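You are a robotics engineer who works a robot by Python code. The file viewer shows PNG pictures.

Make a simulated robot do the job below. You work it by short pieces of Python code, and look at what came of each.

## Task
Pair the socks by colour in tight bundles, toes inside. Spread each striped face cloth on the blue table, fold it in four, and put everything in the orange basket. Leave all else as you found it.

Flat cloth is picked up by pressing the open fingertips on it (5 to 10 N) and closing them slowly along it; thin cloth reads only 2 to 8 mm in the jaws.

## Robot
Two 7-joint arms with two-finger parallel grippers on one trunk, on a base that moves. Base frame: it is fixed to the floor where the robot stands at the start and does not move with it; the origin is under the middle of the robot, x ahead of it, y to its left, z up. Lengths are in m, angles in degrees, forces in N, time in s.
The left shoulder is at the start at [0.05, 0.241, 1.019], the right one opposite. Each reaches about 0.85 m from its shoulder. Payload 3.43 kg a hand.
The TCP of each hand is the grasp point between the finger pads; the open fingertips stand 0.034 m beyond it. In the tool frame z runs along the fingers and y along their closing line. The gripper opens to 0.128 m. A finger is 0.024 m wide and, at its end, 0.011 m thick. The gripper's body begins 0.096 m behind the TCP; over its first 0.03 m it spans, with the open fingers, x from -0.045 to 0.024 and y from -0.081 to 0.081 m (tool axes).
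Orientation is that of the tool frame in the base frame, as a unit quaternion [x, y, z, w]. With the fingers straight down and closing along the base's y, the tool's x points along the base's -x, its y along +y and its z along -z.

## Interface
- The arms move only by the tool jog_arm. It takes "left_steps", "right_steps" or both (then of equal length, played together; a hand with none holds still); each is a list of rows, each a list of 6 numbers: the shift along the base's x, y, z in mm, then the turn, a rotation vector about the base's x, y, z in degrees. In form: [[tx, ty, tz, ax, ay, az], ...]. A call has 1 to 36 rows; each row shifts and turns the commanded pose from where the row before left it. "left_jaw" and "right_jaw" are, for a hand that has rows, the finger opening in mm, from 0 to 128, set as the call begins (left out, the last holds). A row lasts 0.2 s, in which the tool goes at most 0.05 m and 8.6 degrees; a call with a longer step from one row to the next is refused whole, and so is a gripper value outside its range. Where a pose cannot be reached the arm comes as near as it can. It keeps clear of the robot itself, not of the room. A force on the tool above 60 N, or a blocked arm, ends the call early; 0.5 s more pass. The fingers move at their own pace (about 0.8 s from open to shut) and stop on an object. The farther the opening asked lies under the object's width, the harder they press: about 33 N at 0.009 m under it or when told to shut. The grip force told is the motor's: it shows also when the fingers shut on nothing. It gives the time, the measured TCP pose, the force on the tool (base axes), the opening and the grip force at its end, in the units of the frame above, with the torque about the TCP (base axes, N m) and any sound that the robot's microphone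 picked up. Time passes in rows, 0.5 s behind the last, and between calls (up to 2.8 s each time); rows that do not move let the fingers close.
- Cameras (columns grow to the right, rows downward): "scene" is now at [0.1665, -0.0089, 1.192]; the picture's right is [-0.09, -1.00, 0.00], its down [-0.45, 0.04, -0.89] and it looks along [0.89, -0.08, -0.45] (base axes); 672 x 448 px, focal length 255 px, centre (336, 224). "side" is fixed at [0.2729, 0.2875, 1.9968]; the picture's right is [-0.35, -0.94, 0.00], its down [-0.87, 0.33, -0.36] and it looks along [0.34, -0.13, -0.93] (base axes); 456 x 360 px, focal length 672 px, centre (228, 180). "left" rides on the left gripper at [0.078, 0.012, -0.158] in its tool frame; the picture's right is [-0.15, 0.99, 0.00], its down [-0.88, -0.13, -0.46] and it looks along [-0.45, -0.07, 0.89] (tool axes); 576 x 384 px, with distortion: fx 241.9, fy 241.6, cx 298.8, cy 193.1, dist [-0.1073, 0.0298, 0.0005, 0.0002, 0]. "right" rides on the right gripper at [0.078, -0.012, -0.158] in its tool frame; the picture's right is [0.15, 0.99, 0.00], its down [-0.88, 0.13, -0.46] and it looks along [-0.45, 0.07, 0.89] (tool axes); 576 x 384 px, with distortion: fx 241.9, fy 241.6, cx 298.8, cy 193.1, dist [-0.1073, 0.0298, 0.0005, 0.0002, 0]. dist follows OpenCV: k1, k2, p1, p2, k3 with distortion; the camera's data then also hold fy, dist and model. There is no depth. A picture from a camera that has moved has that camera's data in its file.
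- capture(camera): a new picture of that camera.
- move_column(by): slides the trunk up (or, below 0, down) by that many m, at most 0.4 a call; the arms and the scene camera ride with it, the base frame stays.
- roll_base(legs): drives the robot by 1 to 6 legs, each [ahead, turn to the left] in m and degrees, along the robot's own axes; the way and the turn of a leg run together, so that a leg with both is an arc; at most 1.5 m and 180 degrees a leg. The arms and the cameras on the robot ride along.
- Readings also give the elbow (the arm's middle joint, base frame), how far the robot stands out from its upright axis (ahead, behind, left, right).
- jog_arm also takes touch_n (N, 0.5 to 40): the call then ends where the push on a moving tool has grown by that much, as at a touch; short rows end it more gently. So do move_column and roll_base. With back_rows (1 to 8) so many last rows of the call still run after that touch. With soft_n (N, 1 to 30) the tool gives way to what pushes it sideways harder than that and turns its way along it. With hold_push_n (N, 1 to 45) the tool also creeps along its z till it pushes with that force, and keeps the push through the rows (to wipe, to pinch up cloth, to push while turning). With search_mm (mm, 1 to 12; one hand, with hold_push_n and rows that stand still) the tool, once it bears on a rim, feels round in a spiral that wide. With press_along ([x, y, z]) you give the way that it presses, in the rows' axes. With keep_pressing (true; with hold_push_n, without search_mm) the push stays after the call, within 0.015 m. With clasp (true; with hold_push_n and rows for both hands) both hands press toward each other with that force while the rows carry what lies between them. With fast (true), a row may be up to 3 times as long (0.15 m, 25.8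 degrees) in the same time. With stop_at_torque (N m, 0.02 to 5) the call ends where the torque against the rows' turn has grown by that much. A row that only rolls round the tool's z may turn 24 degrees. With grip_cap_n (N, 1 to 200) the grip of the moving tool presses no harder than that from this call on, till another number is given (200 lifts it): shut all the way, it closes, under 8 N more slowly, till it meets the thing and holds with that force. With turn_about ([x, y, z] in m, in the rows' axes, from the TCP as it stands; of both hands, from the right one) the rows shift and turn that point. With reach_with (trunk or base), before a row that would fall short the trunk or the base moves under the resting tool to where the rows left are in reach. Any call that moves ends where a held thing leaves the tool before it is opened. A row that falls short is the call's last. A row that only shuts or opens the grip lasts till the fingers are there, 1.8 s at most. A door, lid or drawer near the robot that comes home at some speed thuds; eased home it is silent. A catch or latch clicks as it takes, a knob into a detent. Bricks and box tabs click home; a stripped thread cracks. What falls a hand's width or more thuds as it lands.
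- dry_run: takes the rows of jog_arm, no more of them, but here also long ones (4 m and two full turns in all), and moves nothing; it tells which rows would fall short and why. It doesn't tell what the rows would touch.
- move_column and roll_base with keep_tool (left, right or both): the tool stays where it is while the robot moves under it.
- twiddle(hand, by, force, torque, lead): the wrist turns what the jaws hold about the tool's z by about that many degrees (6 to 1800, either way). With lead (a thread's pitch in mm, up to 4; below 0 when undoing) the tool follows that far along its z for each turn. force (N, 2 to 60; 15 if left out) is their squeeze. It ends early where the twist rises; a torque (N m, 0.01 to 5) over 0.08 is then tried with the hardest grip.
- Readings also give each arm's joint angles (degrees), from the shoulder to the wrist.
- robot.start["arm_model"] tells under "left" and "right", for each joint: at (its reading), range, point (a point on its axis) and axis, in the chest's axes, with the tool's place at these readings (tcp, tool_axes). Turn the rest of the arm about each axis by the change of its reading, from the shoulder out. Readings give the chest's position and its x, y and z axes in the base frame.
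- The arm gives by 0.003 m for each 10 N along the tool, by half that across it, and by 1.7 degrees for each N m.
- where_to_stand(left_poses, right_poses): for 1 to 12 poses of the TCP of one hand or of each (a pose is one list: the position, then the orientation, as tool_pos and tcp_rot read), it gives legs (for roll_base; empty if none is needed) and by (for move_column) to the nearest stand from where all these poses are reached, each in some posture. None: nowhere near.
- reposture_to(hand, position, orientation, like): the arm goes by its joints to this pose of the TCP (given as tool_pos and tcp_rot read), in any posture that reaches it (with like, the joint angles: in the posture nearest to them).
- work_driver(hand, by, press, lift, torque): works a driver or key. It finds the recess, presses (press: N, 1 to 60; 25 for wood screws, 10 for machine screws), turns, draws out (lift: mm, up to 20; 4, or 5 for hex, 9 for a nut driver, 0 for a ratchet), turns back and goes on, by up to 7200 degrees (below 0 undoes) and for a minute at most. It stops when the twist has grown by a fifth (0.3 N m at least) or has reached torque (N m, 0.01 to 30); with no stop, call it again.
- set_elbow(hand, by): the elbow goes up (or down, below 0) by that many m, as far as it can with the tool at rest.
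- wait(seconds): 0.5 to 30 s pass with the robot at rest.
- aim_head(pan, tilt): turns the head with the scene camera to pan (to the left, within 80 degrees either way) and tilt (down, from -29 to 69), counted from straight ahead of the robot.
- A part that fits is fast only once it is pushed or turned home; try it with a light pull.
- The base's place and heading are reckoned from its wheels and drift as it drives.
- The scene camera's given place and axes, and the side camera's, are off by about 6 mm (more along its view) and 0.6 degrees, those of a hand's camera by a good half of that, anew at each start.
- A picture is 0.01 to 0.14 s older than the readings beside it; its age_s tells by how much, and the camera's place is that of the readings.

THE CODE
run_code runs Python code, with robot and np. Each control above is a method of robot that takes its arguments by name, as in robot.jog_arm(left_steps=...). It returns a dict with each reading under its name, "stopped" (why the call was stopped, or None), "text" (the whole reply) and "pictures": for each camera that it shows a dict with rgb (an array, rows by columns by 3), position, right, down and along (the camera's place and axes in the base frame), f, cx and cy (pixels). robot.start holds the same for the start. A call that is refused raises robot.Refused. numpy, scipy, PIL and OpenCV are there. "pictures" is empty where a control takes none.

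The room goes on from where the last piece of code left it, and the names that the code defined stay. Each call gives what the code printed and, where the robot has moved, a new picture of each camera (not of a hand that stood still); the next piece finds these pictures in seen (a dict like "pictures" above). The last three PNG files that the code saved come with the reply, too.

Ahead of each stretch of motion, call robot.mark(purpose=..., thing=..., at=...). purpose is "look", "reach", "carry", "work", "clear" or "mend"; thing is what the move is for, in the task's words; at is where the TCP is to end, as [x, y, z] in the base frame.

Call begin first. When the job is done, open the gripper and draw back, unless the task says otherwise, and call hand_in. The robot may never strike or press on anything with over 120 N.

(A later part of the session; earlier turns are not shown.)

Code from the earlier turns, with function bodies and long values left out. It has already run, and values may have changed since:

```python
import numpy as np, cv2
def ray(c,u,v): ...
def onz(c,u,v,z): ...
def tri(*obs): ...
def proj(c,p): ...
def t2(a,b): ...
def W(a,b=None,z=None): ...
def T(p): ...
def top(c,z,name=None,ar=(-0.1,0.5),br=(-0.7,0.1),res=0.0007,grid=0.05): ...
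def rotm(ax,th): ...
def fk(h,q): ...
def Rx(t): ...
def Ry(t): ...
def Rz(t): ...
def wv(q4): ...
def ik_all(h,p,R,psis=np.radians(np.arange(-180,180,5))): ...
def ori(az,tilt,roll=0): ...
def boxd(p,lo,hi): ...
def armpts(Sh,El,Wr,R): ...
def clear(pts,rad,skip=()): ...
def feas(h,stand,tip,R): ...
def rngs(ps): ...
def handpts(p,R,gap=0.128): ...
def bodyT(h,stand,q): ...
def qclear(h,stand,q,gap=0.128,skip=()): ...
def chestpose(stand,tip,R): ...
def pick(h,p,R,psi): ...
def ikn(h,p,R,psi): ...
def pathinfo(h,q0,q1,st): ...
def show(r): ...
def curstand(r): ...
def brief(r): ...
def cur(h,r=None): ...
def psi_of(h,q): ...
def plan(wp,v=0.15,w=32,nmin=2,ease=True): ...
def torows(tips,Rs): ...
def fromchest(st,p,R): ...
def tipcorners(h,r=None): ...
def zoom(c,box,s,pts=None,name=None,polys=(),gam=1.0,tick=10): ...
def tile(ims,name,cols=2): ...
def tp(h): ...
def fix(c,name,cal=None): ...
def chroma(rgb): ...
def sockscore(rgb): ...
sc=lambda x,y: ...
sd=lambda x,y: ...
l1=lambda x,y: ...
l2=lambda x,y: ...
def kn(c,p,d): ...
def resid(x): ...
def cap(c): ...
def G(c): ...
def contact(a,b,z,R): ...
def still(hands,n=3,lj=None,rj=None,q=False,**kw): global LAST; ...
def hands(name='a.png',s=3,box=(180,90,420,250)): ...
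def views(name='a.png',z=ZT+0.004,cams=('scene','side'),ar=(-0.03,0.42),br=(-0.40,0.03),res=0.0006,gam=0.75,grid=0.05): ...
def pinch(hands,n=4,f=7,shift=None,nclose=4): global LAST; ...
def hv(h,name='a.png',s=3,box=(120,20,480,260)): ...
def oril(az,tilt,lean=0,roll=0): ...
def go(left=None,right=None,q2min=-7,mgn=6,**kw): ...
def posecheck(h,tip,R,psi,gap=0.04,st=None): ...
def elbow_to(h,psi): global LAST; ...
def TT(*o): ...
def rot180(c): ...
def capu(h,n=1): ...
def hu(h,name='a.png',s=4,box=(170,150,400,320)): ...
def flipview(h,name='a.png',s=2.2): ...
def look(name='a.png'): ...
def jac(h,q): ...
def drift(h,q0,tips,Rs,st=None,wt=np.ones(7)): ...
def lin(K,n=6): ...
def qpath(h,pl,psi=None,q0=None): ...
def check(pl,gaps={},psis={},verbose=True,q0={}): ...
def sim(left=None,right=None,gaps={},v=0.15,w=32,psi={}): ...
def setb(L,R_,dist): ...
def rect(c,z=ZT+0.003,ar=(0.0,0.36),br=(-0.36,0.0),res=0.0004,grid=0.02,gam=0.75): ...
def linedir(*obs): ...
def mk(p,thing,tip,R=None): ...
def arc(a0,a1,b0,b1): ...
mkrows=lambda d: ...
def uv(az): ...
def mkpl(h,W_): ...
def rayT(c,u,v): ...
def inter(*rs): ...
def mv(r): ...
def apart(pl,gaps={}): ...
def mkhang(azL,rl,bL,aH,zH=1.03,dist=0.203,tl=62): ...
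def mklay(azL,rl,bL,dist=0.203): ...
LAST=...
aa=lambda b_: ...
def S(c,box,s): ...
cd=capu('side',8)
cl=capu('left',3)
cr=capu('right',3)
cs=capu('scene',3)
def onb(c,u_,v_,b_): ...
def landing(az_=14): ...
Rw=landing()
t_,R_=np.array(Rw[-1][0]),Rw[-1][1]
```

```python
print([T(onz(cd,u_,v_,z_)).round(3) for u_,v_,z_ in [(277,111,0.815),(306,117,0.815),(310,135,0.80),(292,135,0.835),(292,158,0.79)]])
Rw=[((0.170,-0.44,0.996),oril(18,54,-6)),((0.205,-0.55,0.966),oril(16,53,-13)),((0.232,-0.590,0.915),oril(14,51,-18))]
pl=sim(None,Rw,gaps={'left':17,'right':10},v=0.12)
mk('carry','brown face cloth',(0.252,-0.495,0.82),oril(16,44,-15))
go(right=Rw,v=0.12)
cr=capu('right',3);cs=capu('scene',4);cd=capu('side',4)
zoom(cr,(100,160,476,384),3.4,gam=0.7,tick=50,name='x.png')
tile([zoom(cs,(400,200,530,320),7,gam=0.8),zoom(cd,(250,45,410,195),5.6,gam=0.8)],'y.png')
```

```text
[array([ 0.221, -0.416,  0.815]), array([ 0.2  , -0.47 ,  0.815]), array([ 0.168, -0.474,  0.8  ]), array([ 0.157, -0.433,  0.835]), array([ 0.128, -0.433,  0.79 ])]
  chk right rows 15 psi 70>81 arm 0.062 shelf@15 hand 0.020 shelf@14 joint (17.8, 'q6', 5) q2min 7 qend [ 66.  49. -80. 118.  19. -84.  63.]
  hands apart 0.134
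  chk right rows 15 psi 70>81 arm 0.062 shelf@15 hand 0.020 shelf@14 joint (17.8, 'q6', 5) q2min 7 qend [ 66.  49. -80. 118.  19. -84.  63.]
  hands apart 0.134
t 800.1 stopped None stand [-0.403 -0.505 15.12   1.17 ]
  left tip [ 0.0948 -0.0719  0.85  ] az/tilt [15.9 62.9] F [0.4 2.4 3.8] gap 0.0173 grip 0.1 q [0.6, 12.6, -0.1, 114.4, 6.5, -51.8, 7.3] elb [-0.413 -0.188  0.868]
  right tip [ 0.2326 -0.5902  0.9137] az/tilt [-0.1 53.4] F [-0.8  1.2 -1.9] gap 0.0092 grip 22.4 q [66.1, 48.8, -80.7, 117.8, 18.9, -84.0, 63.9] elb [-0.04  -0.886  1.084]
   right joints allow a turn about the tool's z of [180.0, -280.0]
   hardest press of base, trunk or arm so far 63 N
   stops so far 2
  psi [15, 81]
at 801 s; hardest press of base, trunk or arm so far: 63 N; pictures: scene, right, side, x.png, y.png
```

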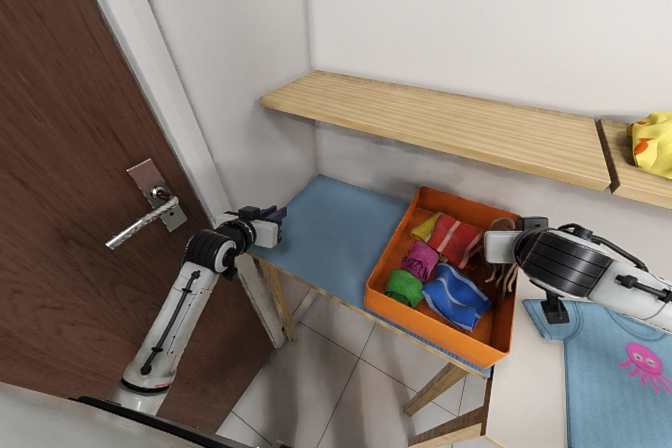

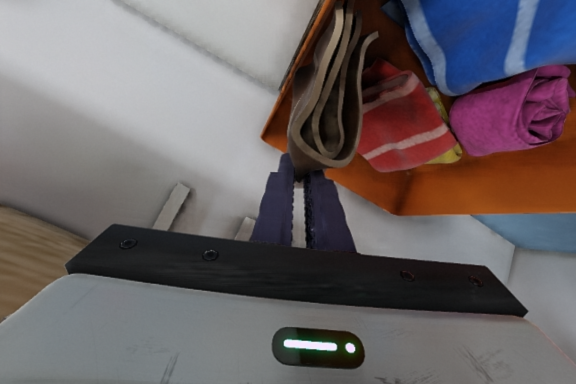

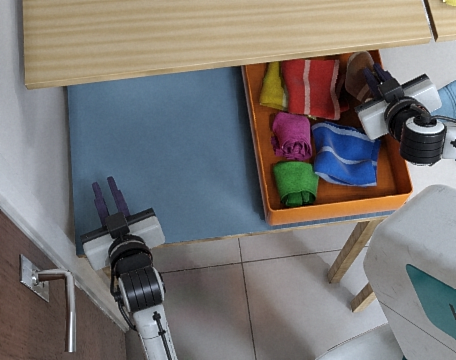

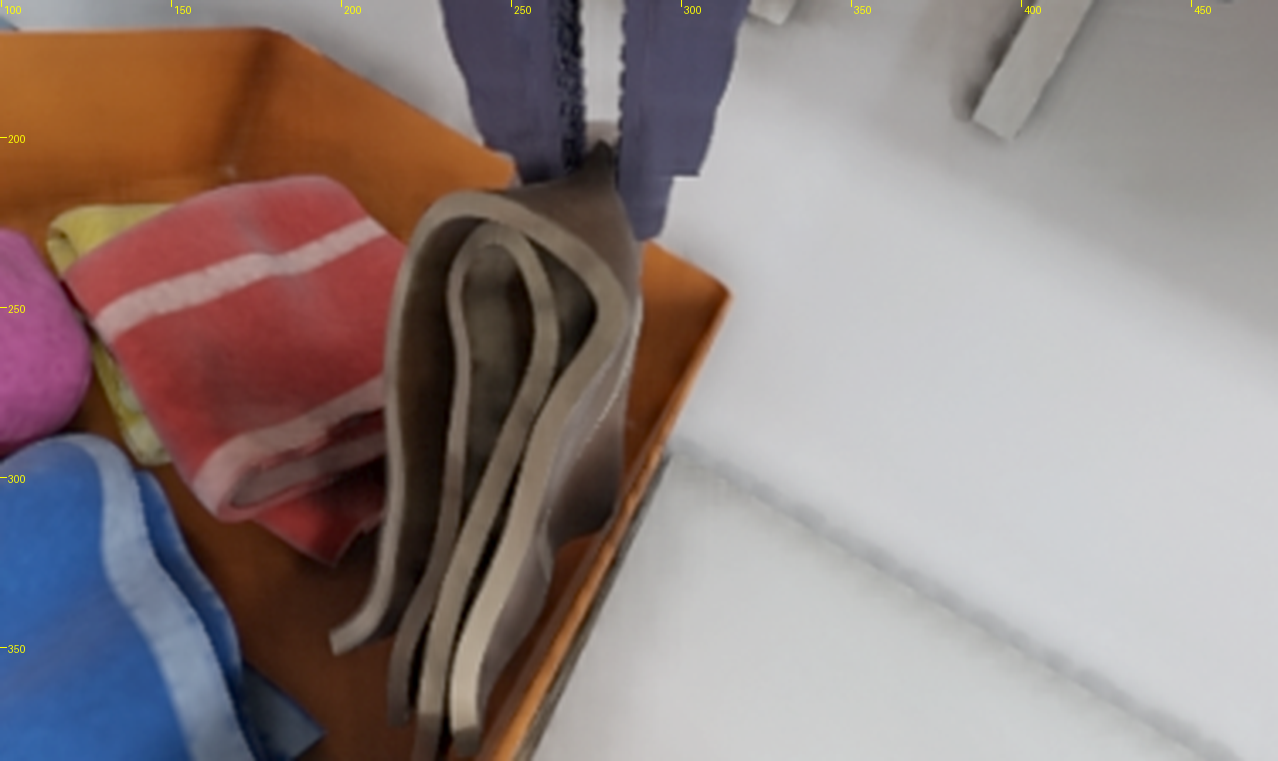

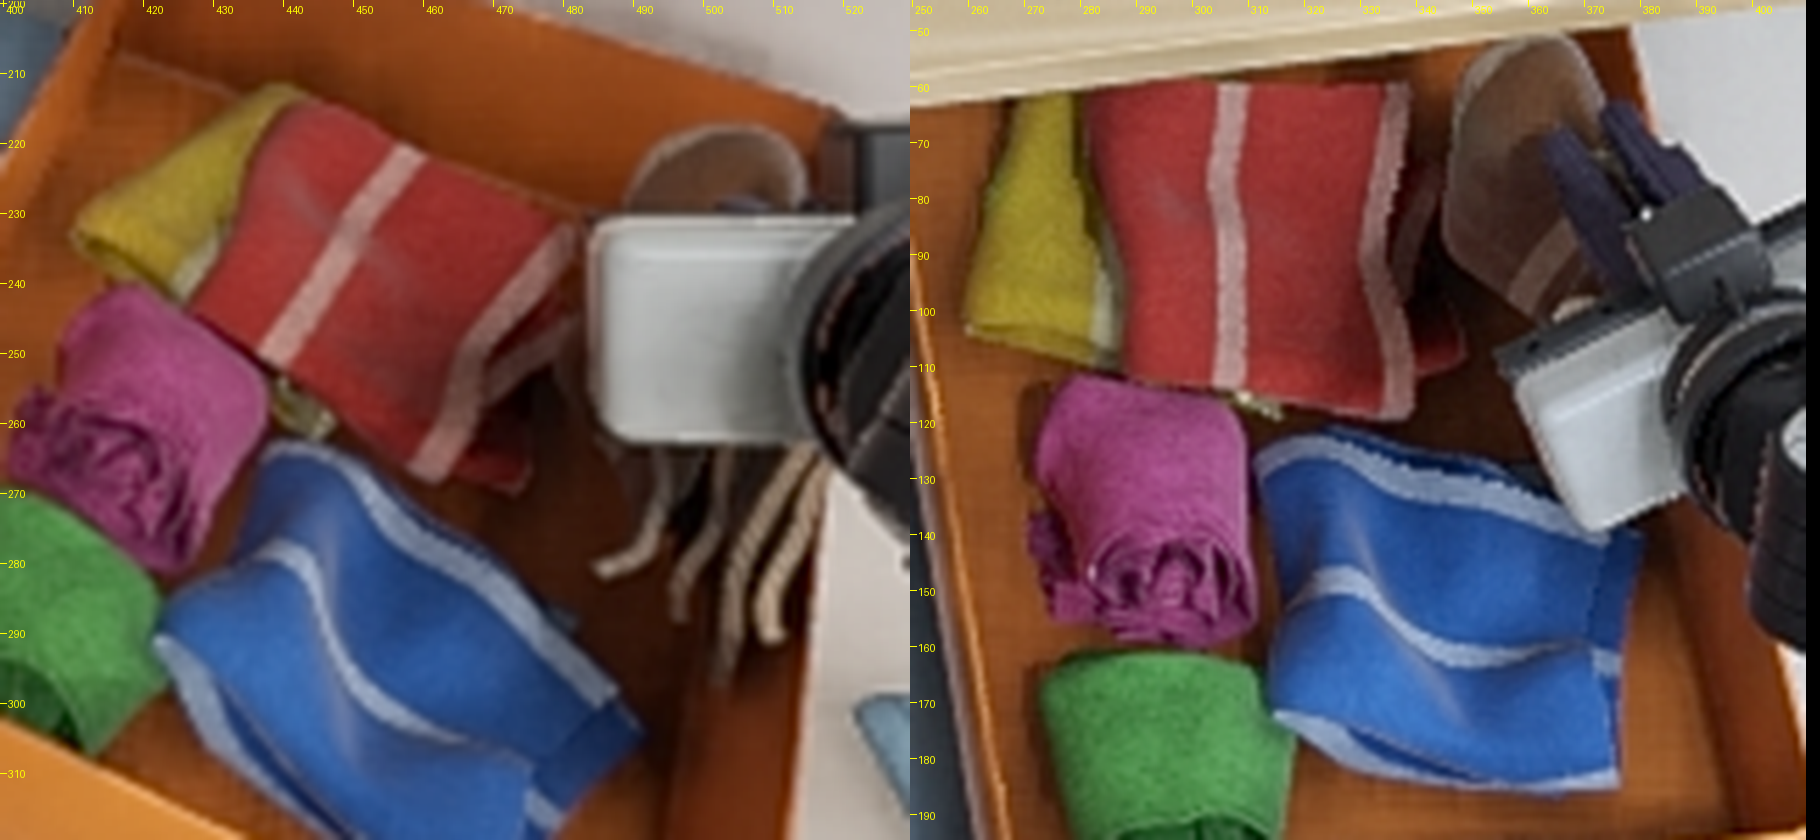

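```python
for nm,p,q in [('L1',(197.5,348.5),(484.5,281)),('L2',(216.5,371),(496.5,288)),('L3',(225,384),(502.5,296)),('L4',(236,380),(509.5,290.5)),('red near R top',(161,308),(460,268)),('red flap',(198,324.5),(473,269.5)),('blue low',(194.5,376),(481.5,289.5)),('blue hump far',(121,288),(441,263))]:
    print(nm,TT((cr,*p),(cs,*q)))
print('far low L1',TT((cs,478.5,251),(cd,345,88)))
```

```text
L1 (array([ 0.1807, -0.589 ,  0.7997]), [0.0001, 0.0001])
L2 (array([ 0.1677, -0.6122,  0.8089]), [0.0005, 0.0005])
L3 (array([ 0.1516, -0.6229,  0.8177]), [0.0048, 0.0048])
L4 (array([ 0.1495, -0.6268,  0.8373]), [0.0004, 0.0004])
red near R top (array([ 0.2009, -0.5352,  0.7866]), [0.0001, 0.0001])
red flap (array([ 0.2263, -0.567 ,  0.7708]), [0.0, 0.0])
blue low (array([ 0.1848, -0.5959,  0.7642]), [0.0016, 0.0016])
blue hump far (array([ 0.1941, -0.4914,  0.7835]), [0.0009, 0.0009])
far low L1 (array([ 0.2591, -0.5612,  0.8058]), [0.0005, 0.0005])
at 801 s; hardest press of base, trunk or arm so far: 63 N; pictures: none, as the robot has not moved
```

```python
Rw=[((0.231,-0.591,0.90),oril(7,50,-19)),((0.230,-0.593,0.879),oril(2,48,-20))]
go(right=Rw,v=0.05,w=20)
cr=capu('right',3);cs=capu('scene',4);cd=capu('side',4)
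zoom(cr,(100,160,400,384),3.8,gam=0.6,tick=50,name='x.png')
tile([zoom(cs,(420,210,530,320),7.5,gam=0.65),zoom(cd,(290,45,410,165),6.9,gam=0.65)],'y.png')
```

```text
chk right rows 5 psi 81>78 arm 0.062 shelf@0 hand 0.023 shelf@0 joint (18.6, 'q6', 5) q2min 38 qend [ 64.  38. -82. 108.  18. -96.  71.]
  hands apart 0.308
t 802.5 stopped None stand [-0.403 -0.506 15.126  1.17 ]
  left tip [ 0.0948 -0.0721  0.8503] az/tilt [15.9 62.9] F [0.4 1.6 3.2] gap 0.0173 grip 0.1 q [0.6, 12.6, -0.1, 114.4, 6.5, -51.8, 7.3] elb [-0.413 -0.189  0.867]
  right tip [ 0.2292 -0.5929  0.8791] az/tilt [-15.4  50.9] F [0.3 0.5 0. ] gap 0.0092 grip 22.8 q [63.9, 38.0, -80.8, 108.4, 18.0, -96.9, 70.1] elb [-0.023 -0.834  1.06 ]
   right joints allow a turn about the tool's z of [160.0, -280.0]
   hardest press of base, trunk or arm so far 63 N
   stops so far 2
  psi [15, 78]
at 803 s; hardest press of base, trunk or arm so far: 63 N; pictures: scene, right, side, x.png, y.png
```

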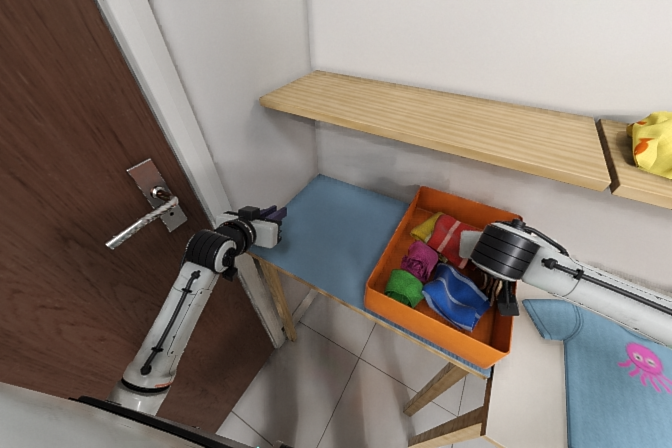

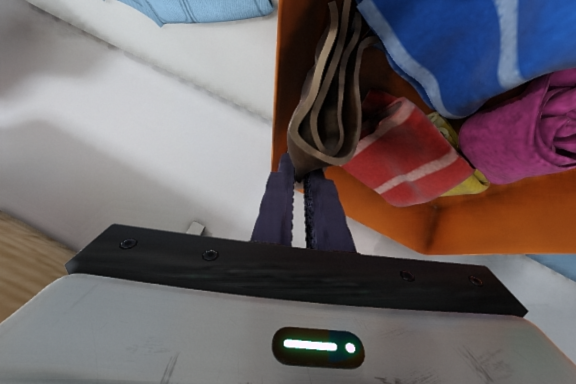

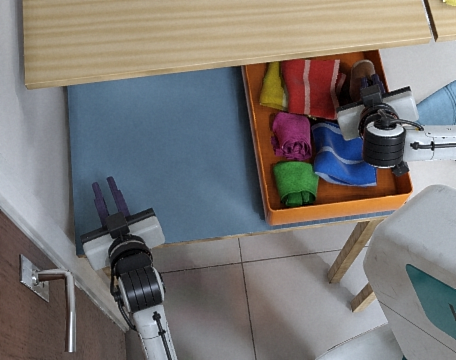

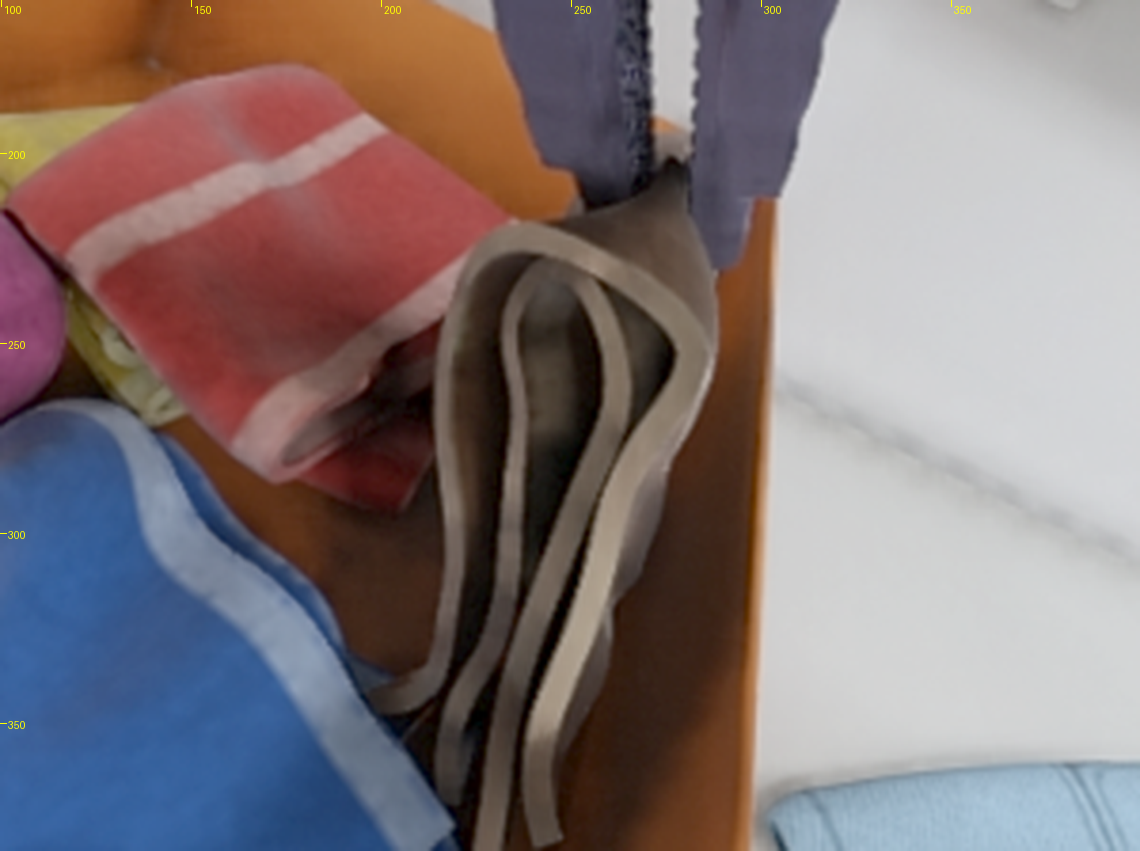

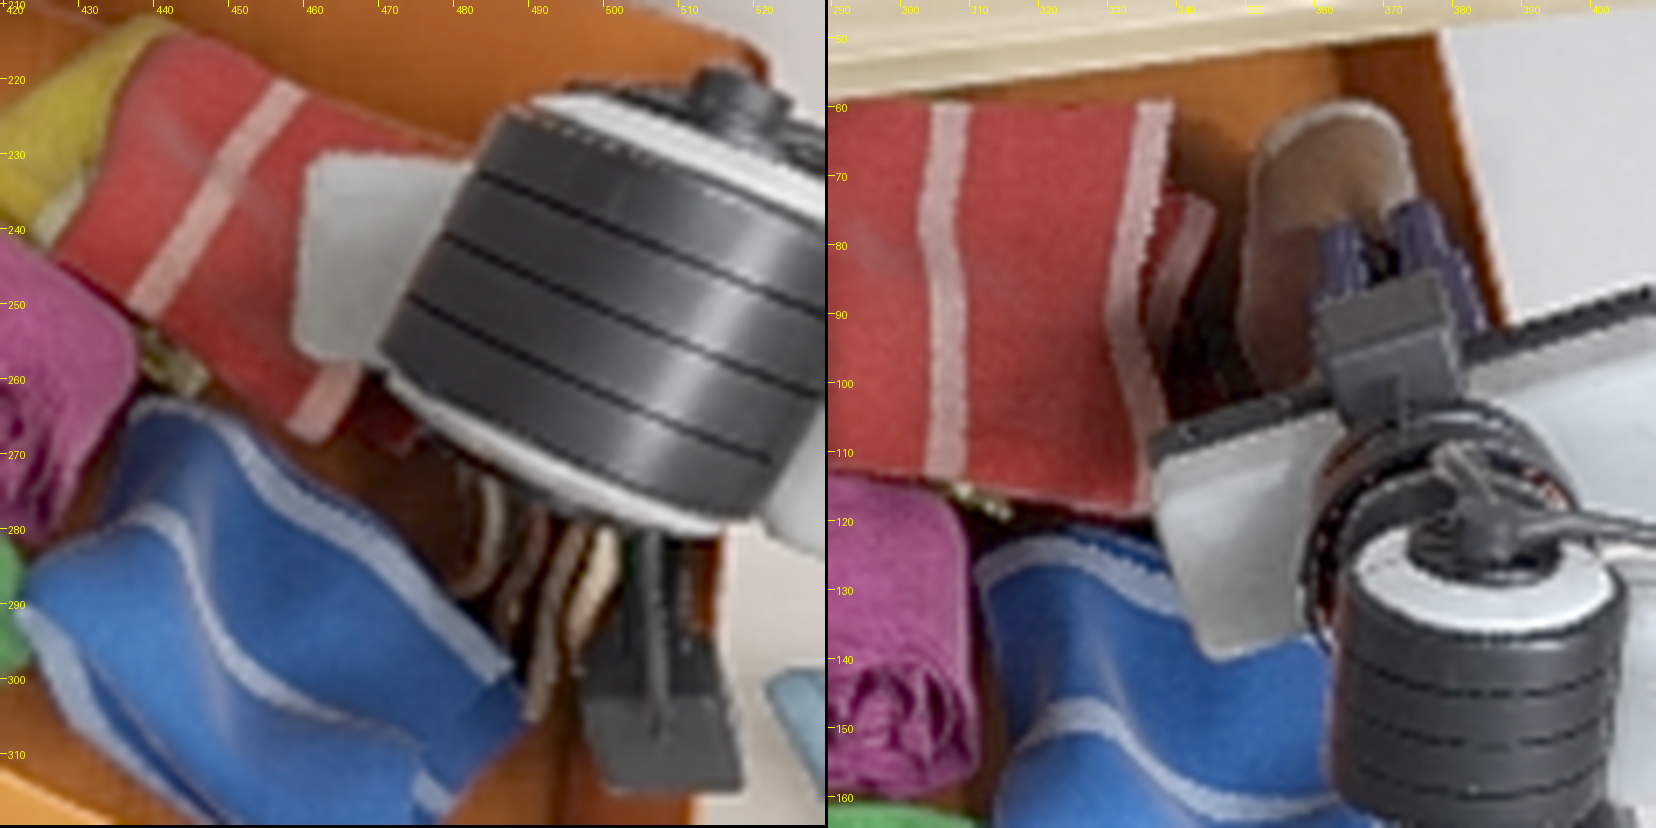

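```python
Rw=[((0.242,-0.590,0.881),oril(2,48,-20)),((0.250,-0.566,0.879),oril(4,48,-20)),((0.254,-0.548,0.874),oril(5,47,-20))]
go(right=Rw,v=0.045,w=20)
cr=capu('right',3);cs=capu('scene',4);cd=capu('side',4)
zoom(cr,(100,160,400,384),3.8,gam=0.6,tick=50,name='x.png')
tile([zoom(cs,(420,210,530,320),7.5,gam=0.65),zoom(cd,(290,45,410,165),6.9,gam=0.65)],'y.png')
```

```text
chk right rows 8 psi 78>77 arm 0.057 shelf@7 hand 0.033 shelf@7 joint (18.1, 'q6', 0) q2min 31 qend [ 66.  31. -81.  99.  19. -93.  67.]
  hands apart 0.278
t 805.6 stopped None stand [-0.403 -0.505 15.12   1.17 ]
  left tip [ 0.0948 -0.072   0.8501] az/tilt [15.9 62.9] F [0.8 2.8 3.4] gap 0.0173 grip 0.0 q [0.6, 12.6, -0.1, 114.4, 6.5, -51.8, 7.3] elb [-0.413 -0.188  0.867]
  right tip [ 0.2546 -0.548   0.8747] az/tilt [-12.8  50.1] F [-0.3 -1.2 -0.9] gap 0.0092 grip 22.6 q [66.0, 30.8, -81.4, 98.6, 19.1, -92.7, 67.0] elb [-0.01  -0.796  1.06 ]
   right joints allow a turn about the tool's z of [160.0, -280.0]
   hardest press of base, trunk or arm so far 63 N
   stops so far 2
  psi [15, 77]
at 806 s; hardest press of base, trunk or arm so far: 63 N; pictures: scene, right, side, x.png, y.png
```

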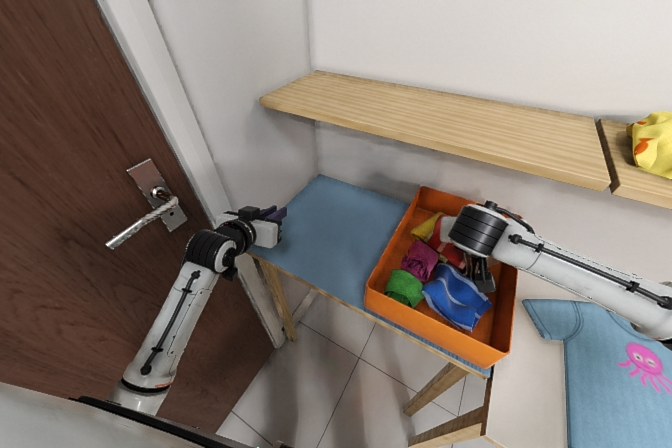

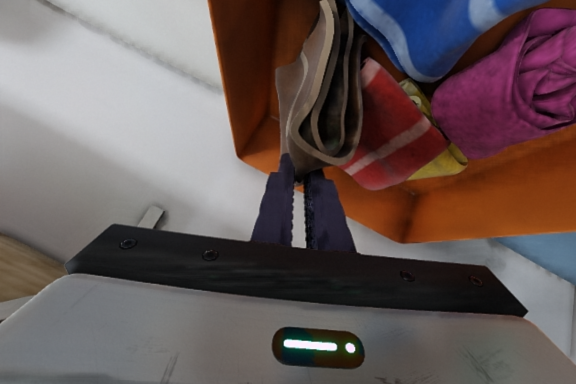

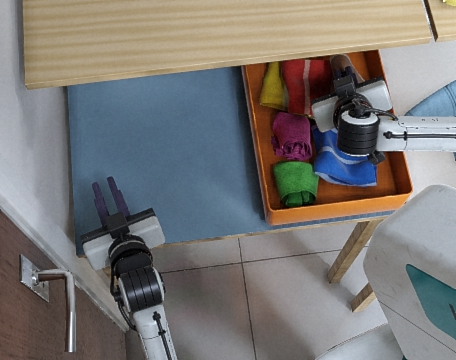

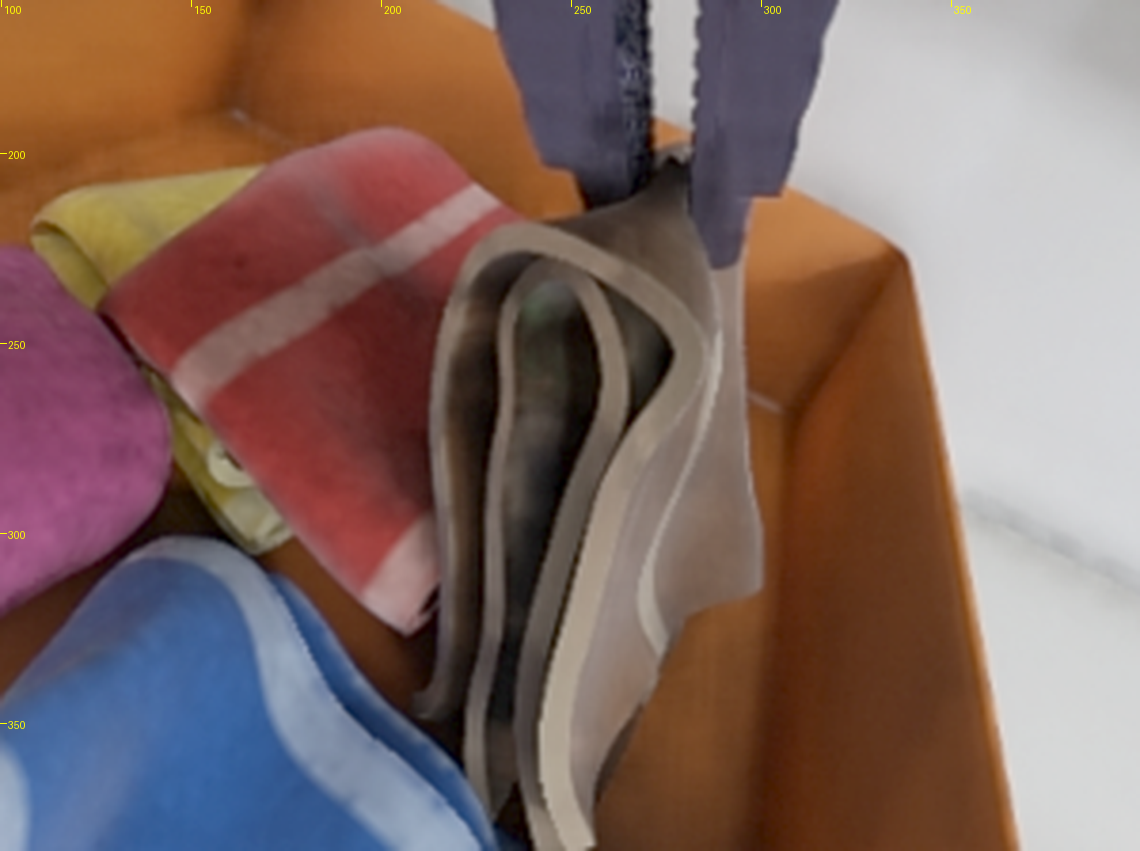

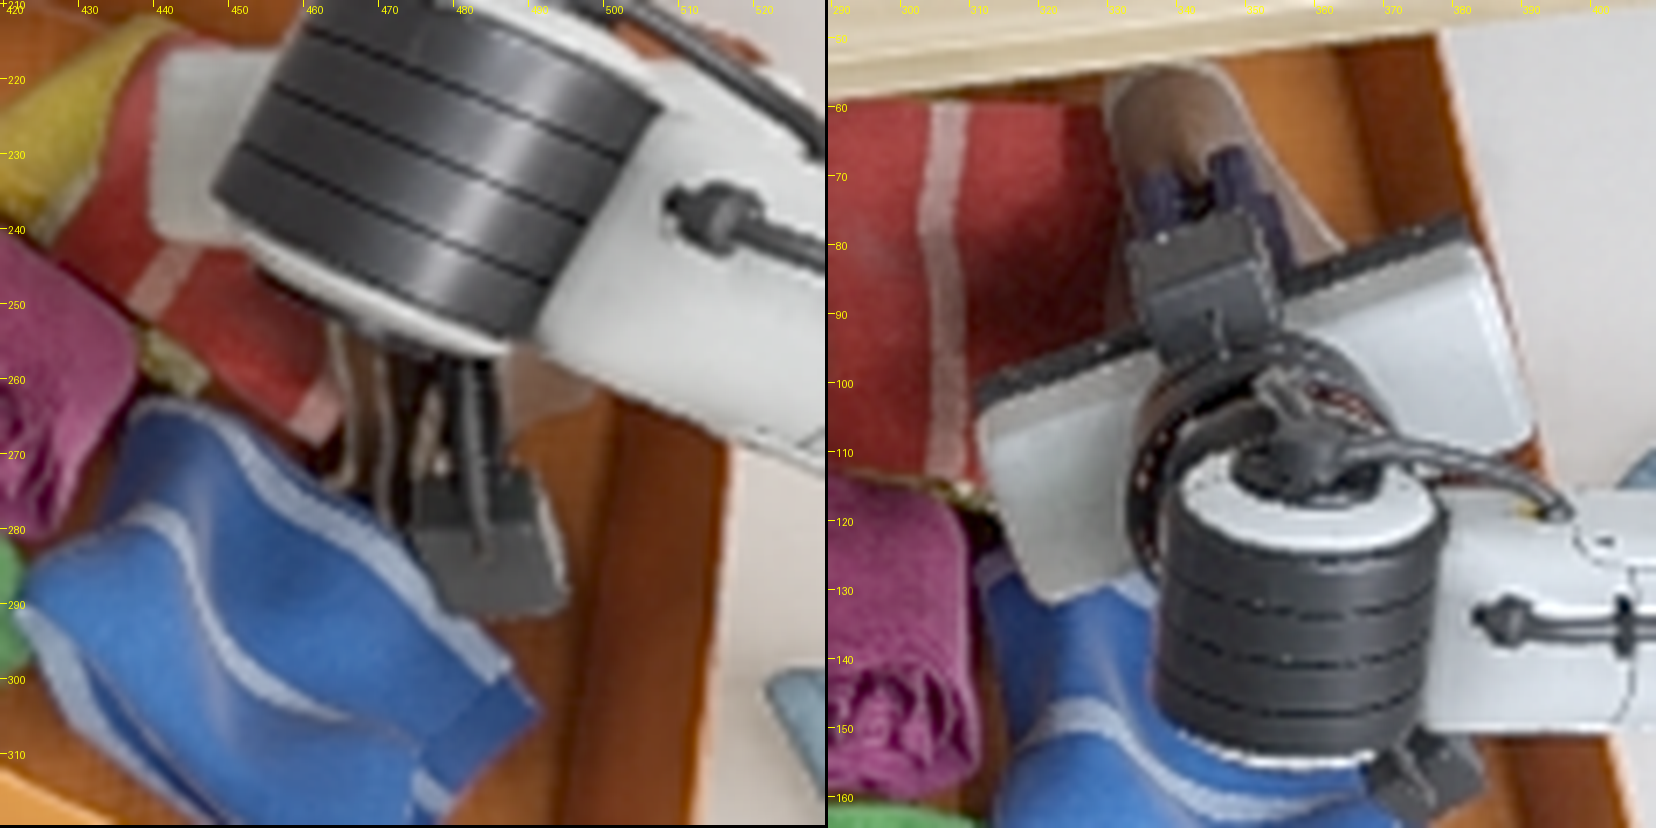

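```python
Rw=[((0.258,-0.52,0.872),oril(7,47,-20)),((0.261,-0.495,0.860),oril(9,46,-20)),((0.263,-0.478,0.846),oril(11,46,-20))]
go(right=Rw,v=0.045,w=20)
cr=capu('right',3);cs=capu('scene',4);cd=capu('side',4)
zoom(cr,(100,160,430,384),3.6,gam=0.6,tick=50,name='x.png')
tile([zoom(cs,(400,200,530,320),7,gam=0.7),zoom(cd,(250,45,410,195),5.6,gam=0.7)],'y.png')
```

```text
chk right rows 10 psi 77>76 arm 0.056 shelf@2 hand 0.032 shelf@2 joint (22.3, 'q6', 0) q2min 21 qend [ 66.  21. -84.  87.  18. -86.  65.]
  hands apart 0.227
t 808.3 stopped None stand [-0.403 -0.506 15.12   1.169]
  left tip [ 0.0948 -0.0721  0.8504] az/tilt [15.9 62.9] F [0.6 2.7 3.2] gap 0.0173 grip 0.0 q [0.7, 12.6, -0.1, 114.5, 6.6, -52.1, 7.3] elb [-0.413 -0.188  0.866]
  right tip [ 0.2629 -0.4778  0.8458] az/tilt [-7.1 49.2] F [ 0.9 -0.1  1.7] gap 0.0092 grip 22.1 q [66.0, 21.2, -84.0, 87.4, 18.4, -86.0, 65.0] elb [-0.006 -0.744  1.05 ]
   right joints allow a turn about the tool's z of [160.0, -270.0]
   hardest press of base, trunk or arm so far 63 N
   stops so far 2
  psi [15, 77]
at 808 s; hardest press of base, trunk or arm so far: 63 N; pictures: scene, right, side, x.png, y.png
```

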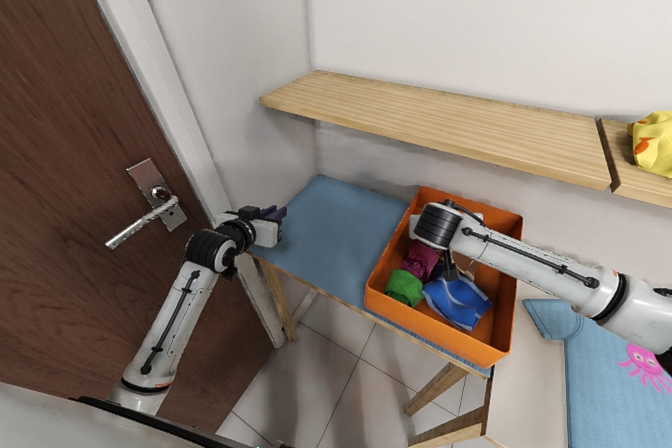

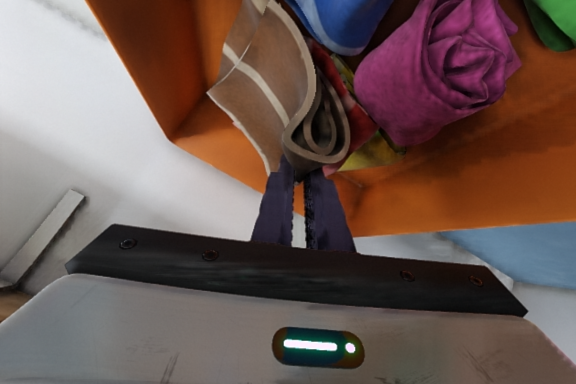

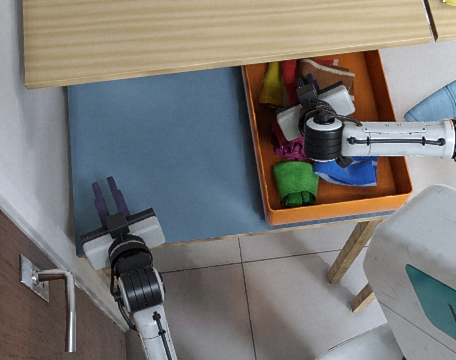

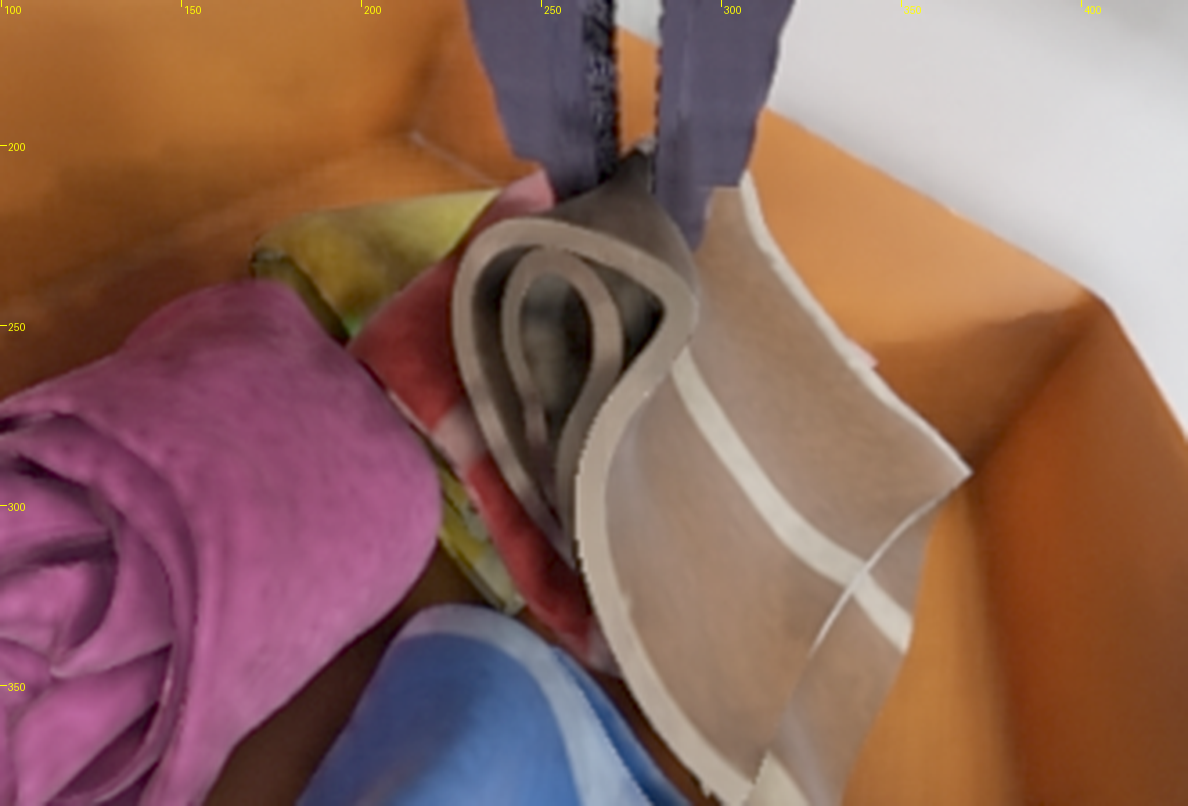

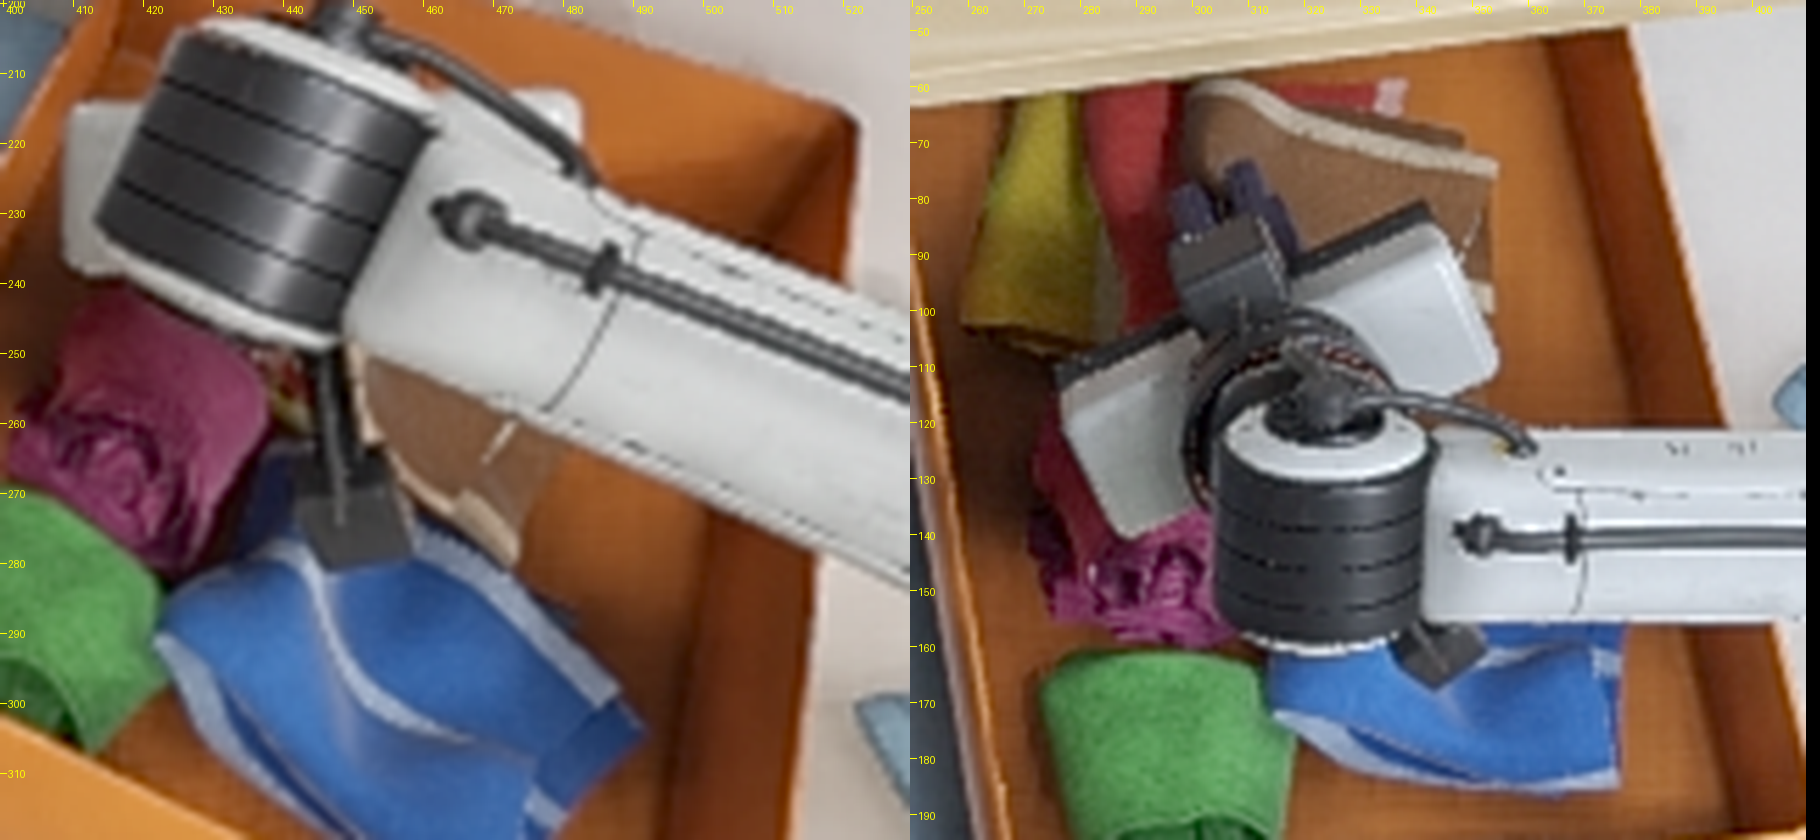

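```python
Rw=[((0.264,-0.469,0.836),oril(12,46,-20)),((0.265,-0.464,0.828),oril(12,46,-20))]
go(right=Rw,v=0.04,w=20,quiet=True)
Rw=[((0.259,-0.463,0.850),oril(12,46,-19)),((0.235,-0.470,0.885),oril(12,46,-12))]
pl=sim(None,Rw,gaps={'left':17,'right':32},v=0.07)
mk('clear','brown face cloth',Rw[-1][0],Rw[-1][1])
still(['right'],3,rj=32,q=True)
go(right=Rw,v=0.07)
cr=capu('right',3);cs=capu('scene',4);cd=capu('side',4)
zoom(cr,(130,160,460,384),3.6,gam=0.6,tick=50,name='x.png')
tile([zoom(cs,(400,200,530,320),7,gam=0.7),zoom(cd,(250,45,410,195),5.6,gam=0.7)],'y.png')
```

```text
chk right rows 6 psi 76>74 arm 0.056 shelf@6 hand 0.032 shelf@5 joint (26.4, 'q6', 6) q2min 19 qend [ 66.  26. -79.  99.  22. -89.  67.]
  hands apart 0.215
  chk right rows 6 psi 76>74 arm 0.056 shelf@6 hand 0.032 shelf@5 joint (26.4, 'q6', 6) q2min 19 qend [ 66.  26. -79.  99.  22. -89.  67.]
  hands apart 0.215
t 813.4 stopped None stand [-0.403 -0.505 15.126  1.168]
  left tip [ 0.0946 -0.0719  0.8501] az/tilt [15.9 62.9] F [0.3 3.6 3.2] gap 0.0173 grip 0.1 q [0.7, 12.7, 0.0, 114.6, 6.6, -52.1, 7.3] elb [-0.412 -0.188  0.866]
  right tip [ 0.2347 -0.4703  0.8854] az/tilt [ 0.6 47.9] F [ 1.9  1.3 -1.4] gap 0.032 grip 0.1 q [66.6, 26.1, -79.5, 99.4, 21.6, -88.6, 67.8] elb [-0.006 -0.771  1.057]
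   right joints allow a turn about the tool's z of [160.0, -280.0]
   hardest press of base, trunk or arm so far 63 N
   stops so far 2
  psi [15, 74]
at 813 s; hardest press of base, trunk or arm so far: 63 N; pictures: scene, right, side, x.png, y.png
```

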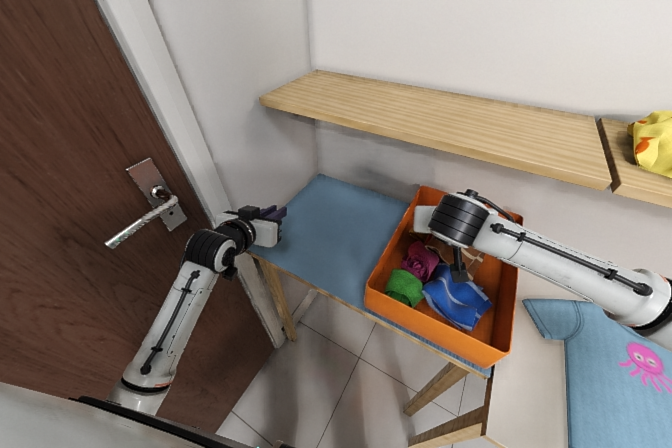

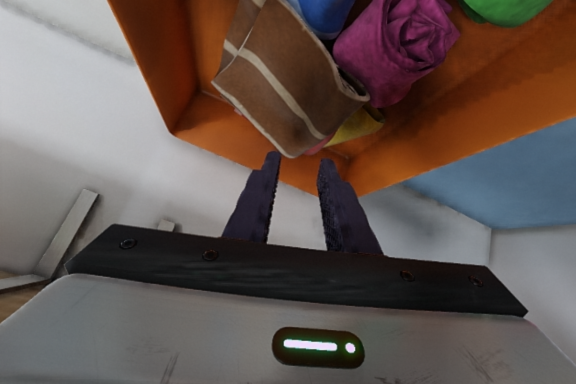

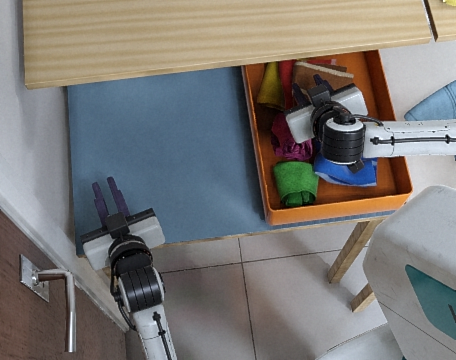

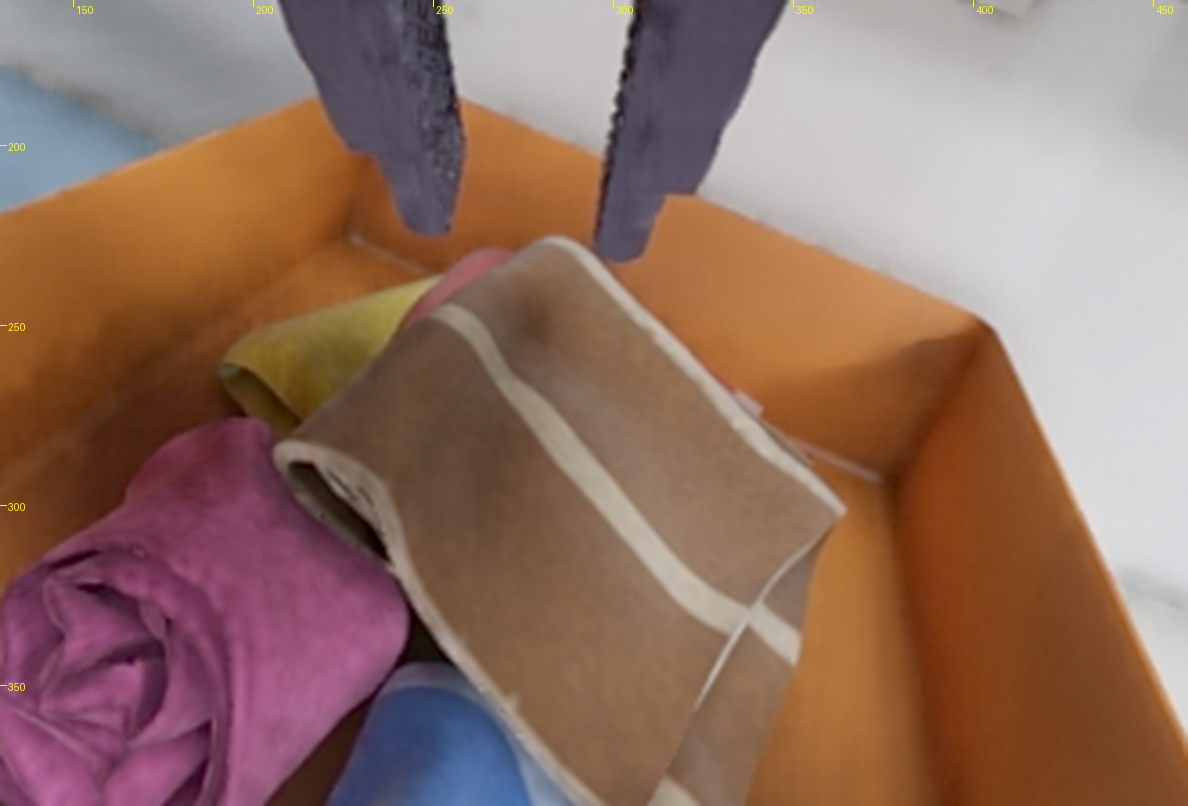

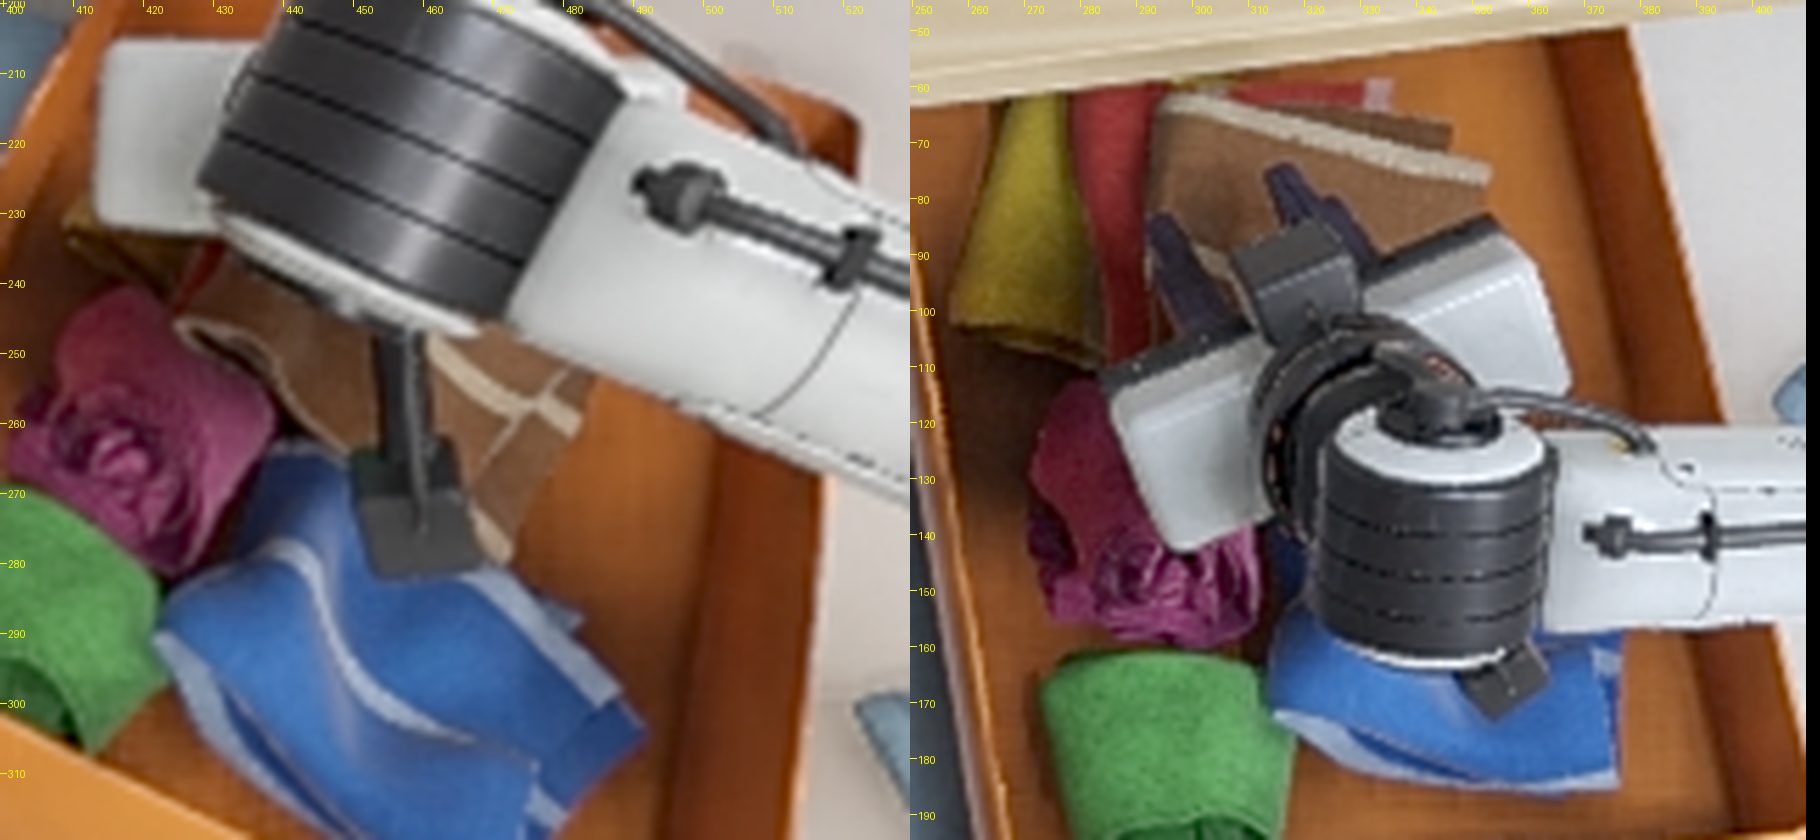

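```python
Rw=[((0.195,-0.505,0.925),oril(18,47,-5)),((0.135,-0.60,0.96),ori(28,44))]
pl=sim(None,Rw,gaps={'left':17,'right':32},v=0.12)
Rw2=Rw+[((0.06,-0.66,0.98),ori(35,44))]
pl=sim(None,Rw2,gaps={'left':17,'right':32},v=0.12)
go(right=Rw,v=0.12,dry=True)
```

```text
chk right rows 9 psi 74>83 arm 0.058 shelf@0 hand 0.029 shelf@3 joint (7.7, 'q4', 9) q2min 26 qend [ 64.  72. -65. 136.  50. -68.  55.]
  hands apart 0.231
  chk right rows 13 psi 74>94 arm 0.058 shelf@0 hand 0.029 shelf@3 joint (-4.8, 'q4', 13) q2min 26 qend [ 64. 100. -64. 149.  66. -50.  41.]
  hands apart 0.231
  chk right rows 9 psi 74>83 arm 0.058 shelf@0 hand 0.029 shelf@3 joint (7.7, 'q4', 9) q2min 26 qend [ 64.  72. -65. 136.  50. -68.  55.]
  hands apart 0.231
  dry: every row is in reach
at 813 s; hardest press of base, trunk or arm so far: 63 N; pictures: scene, side
```

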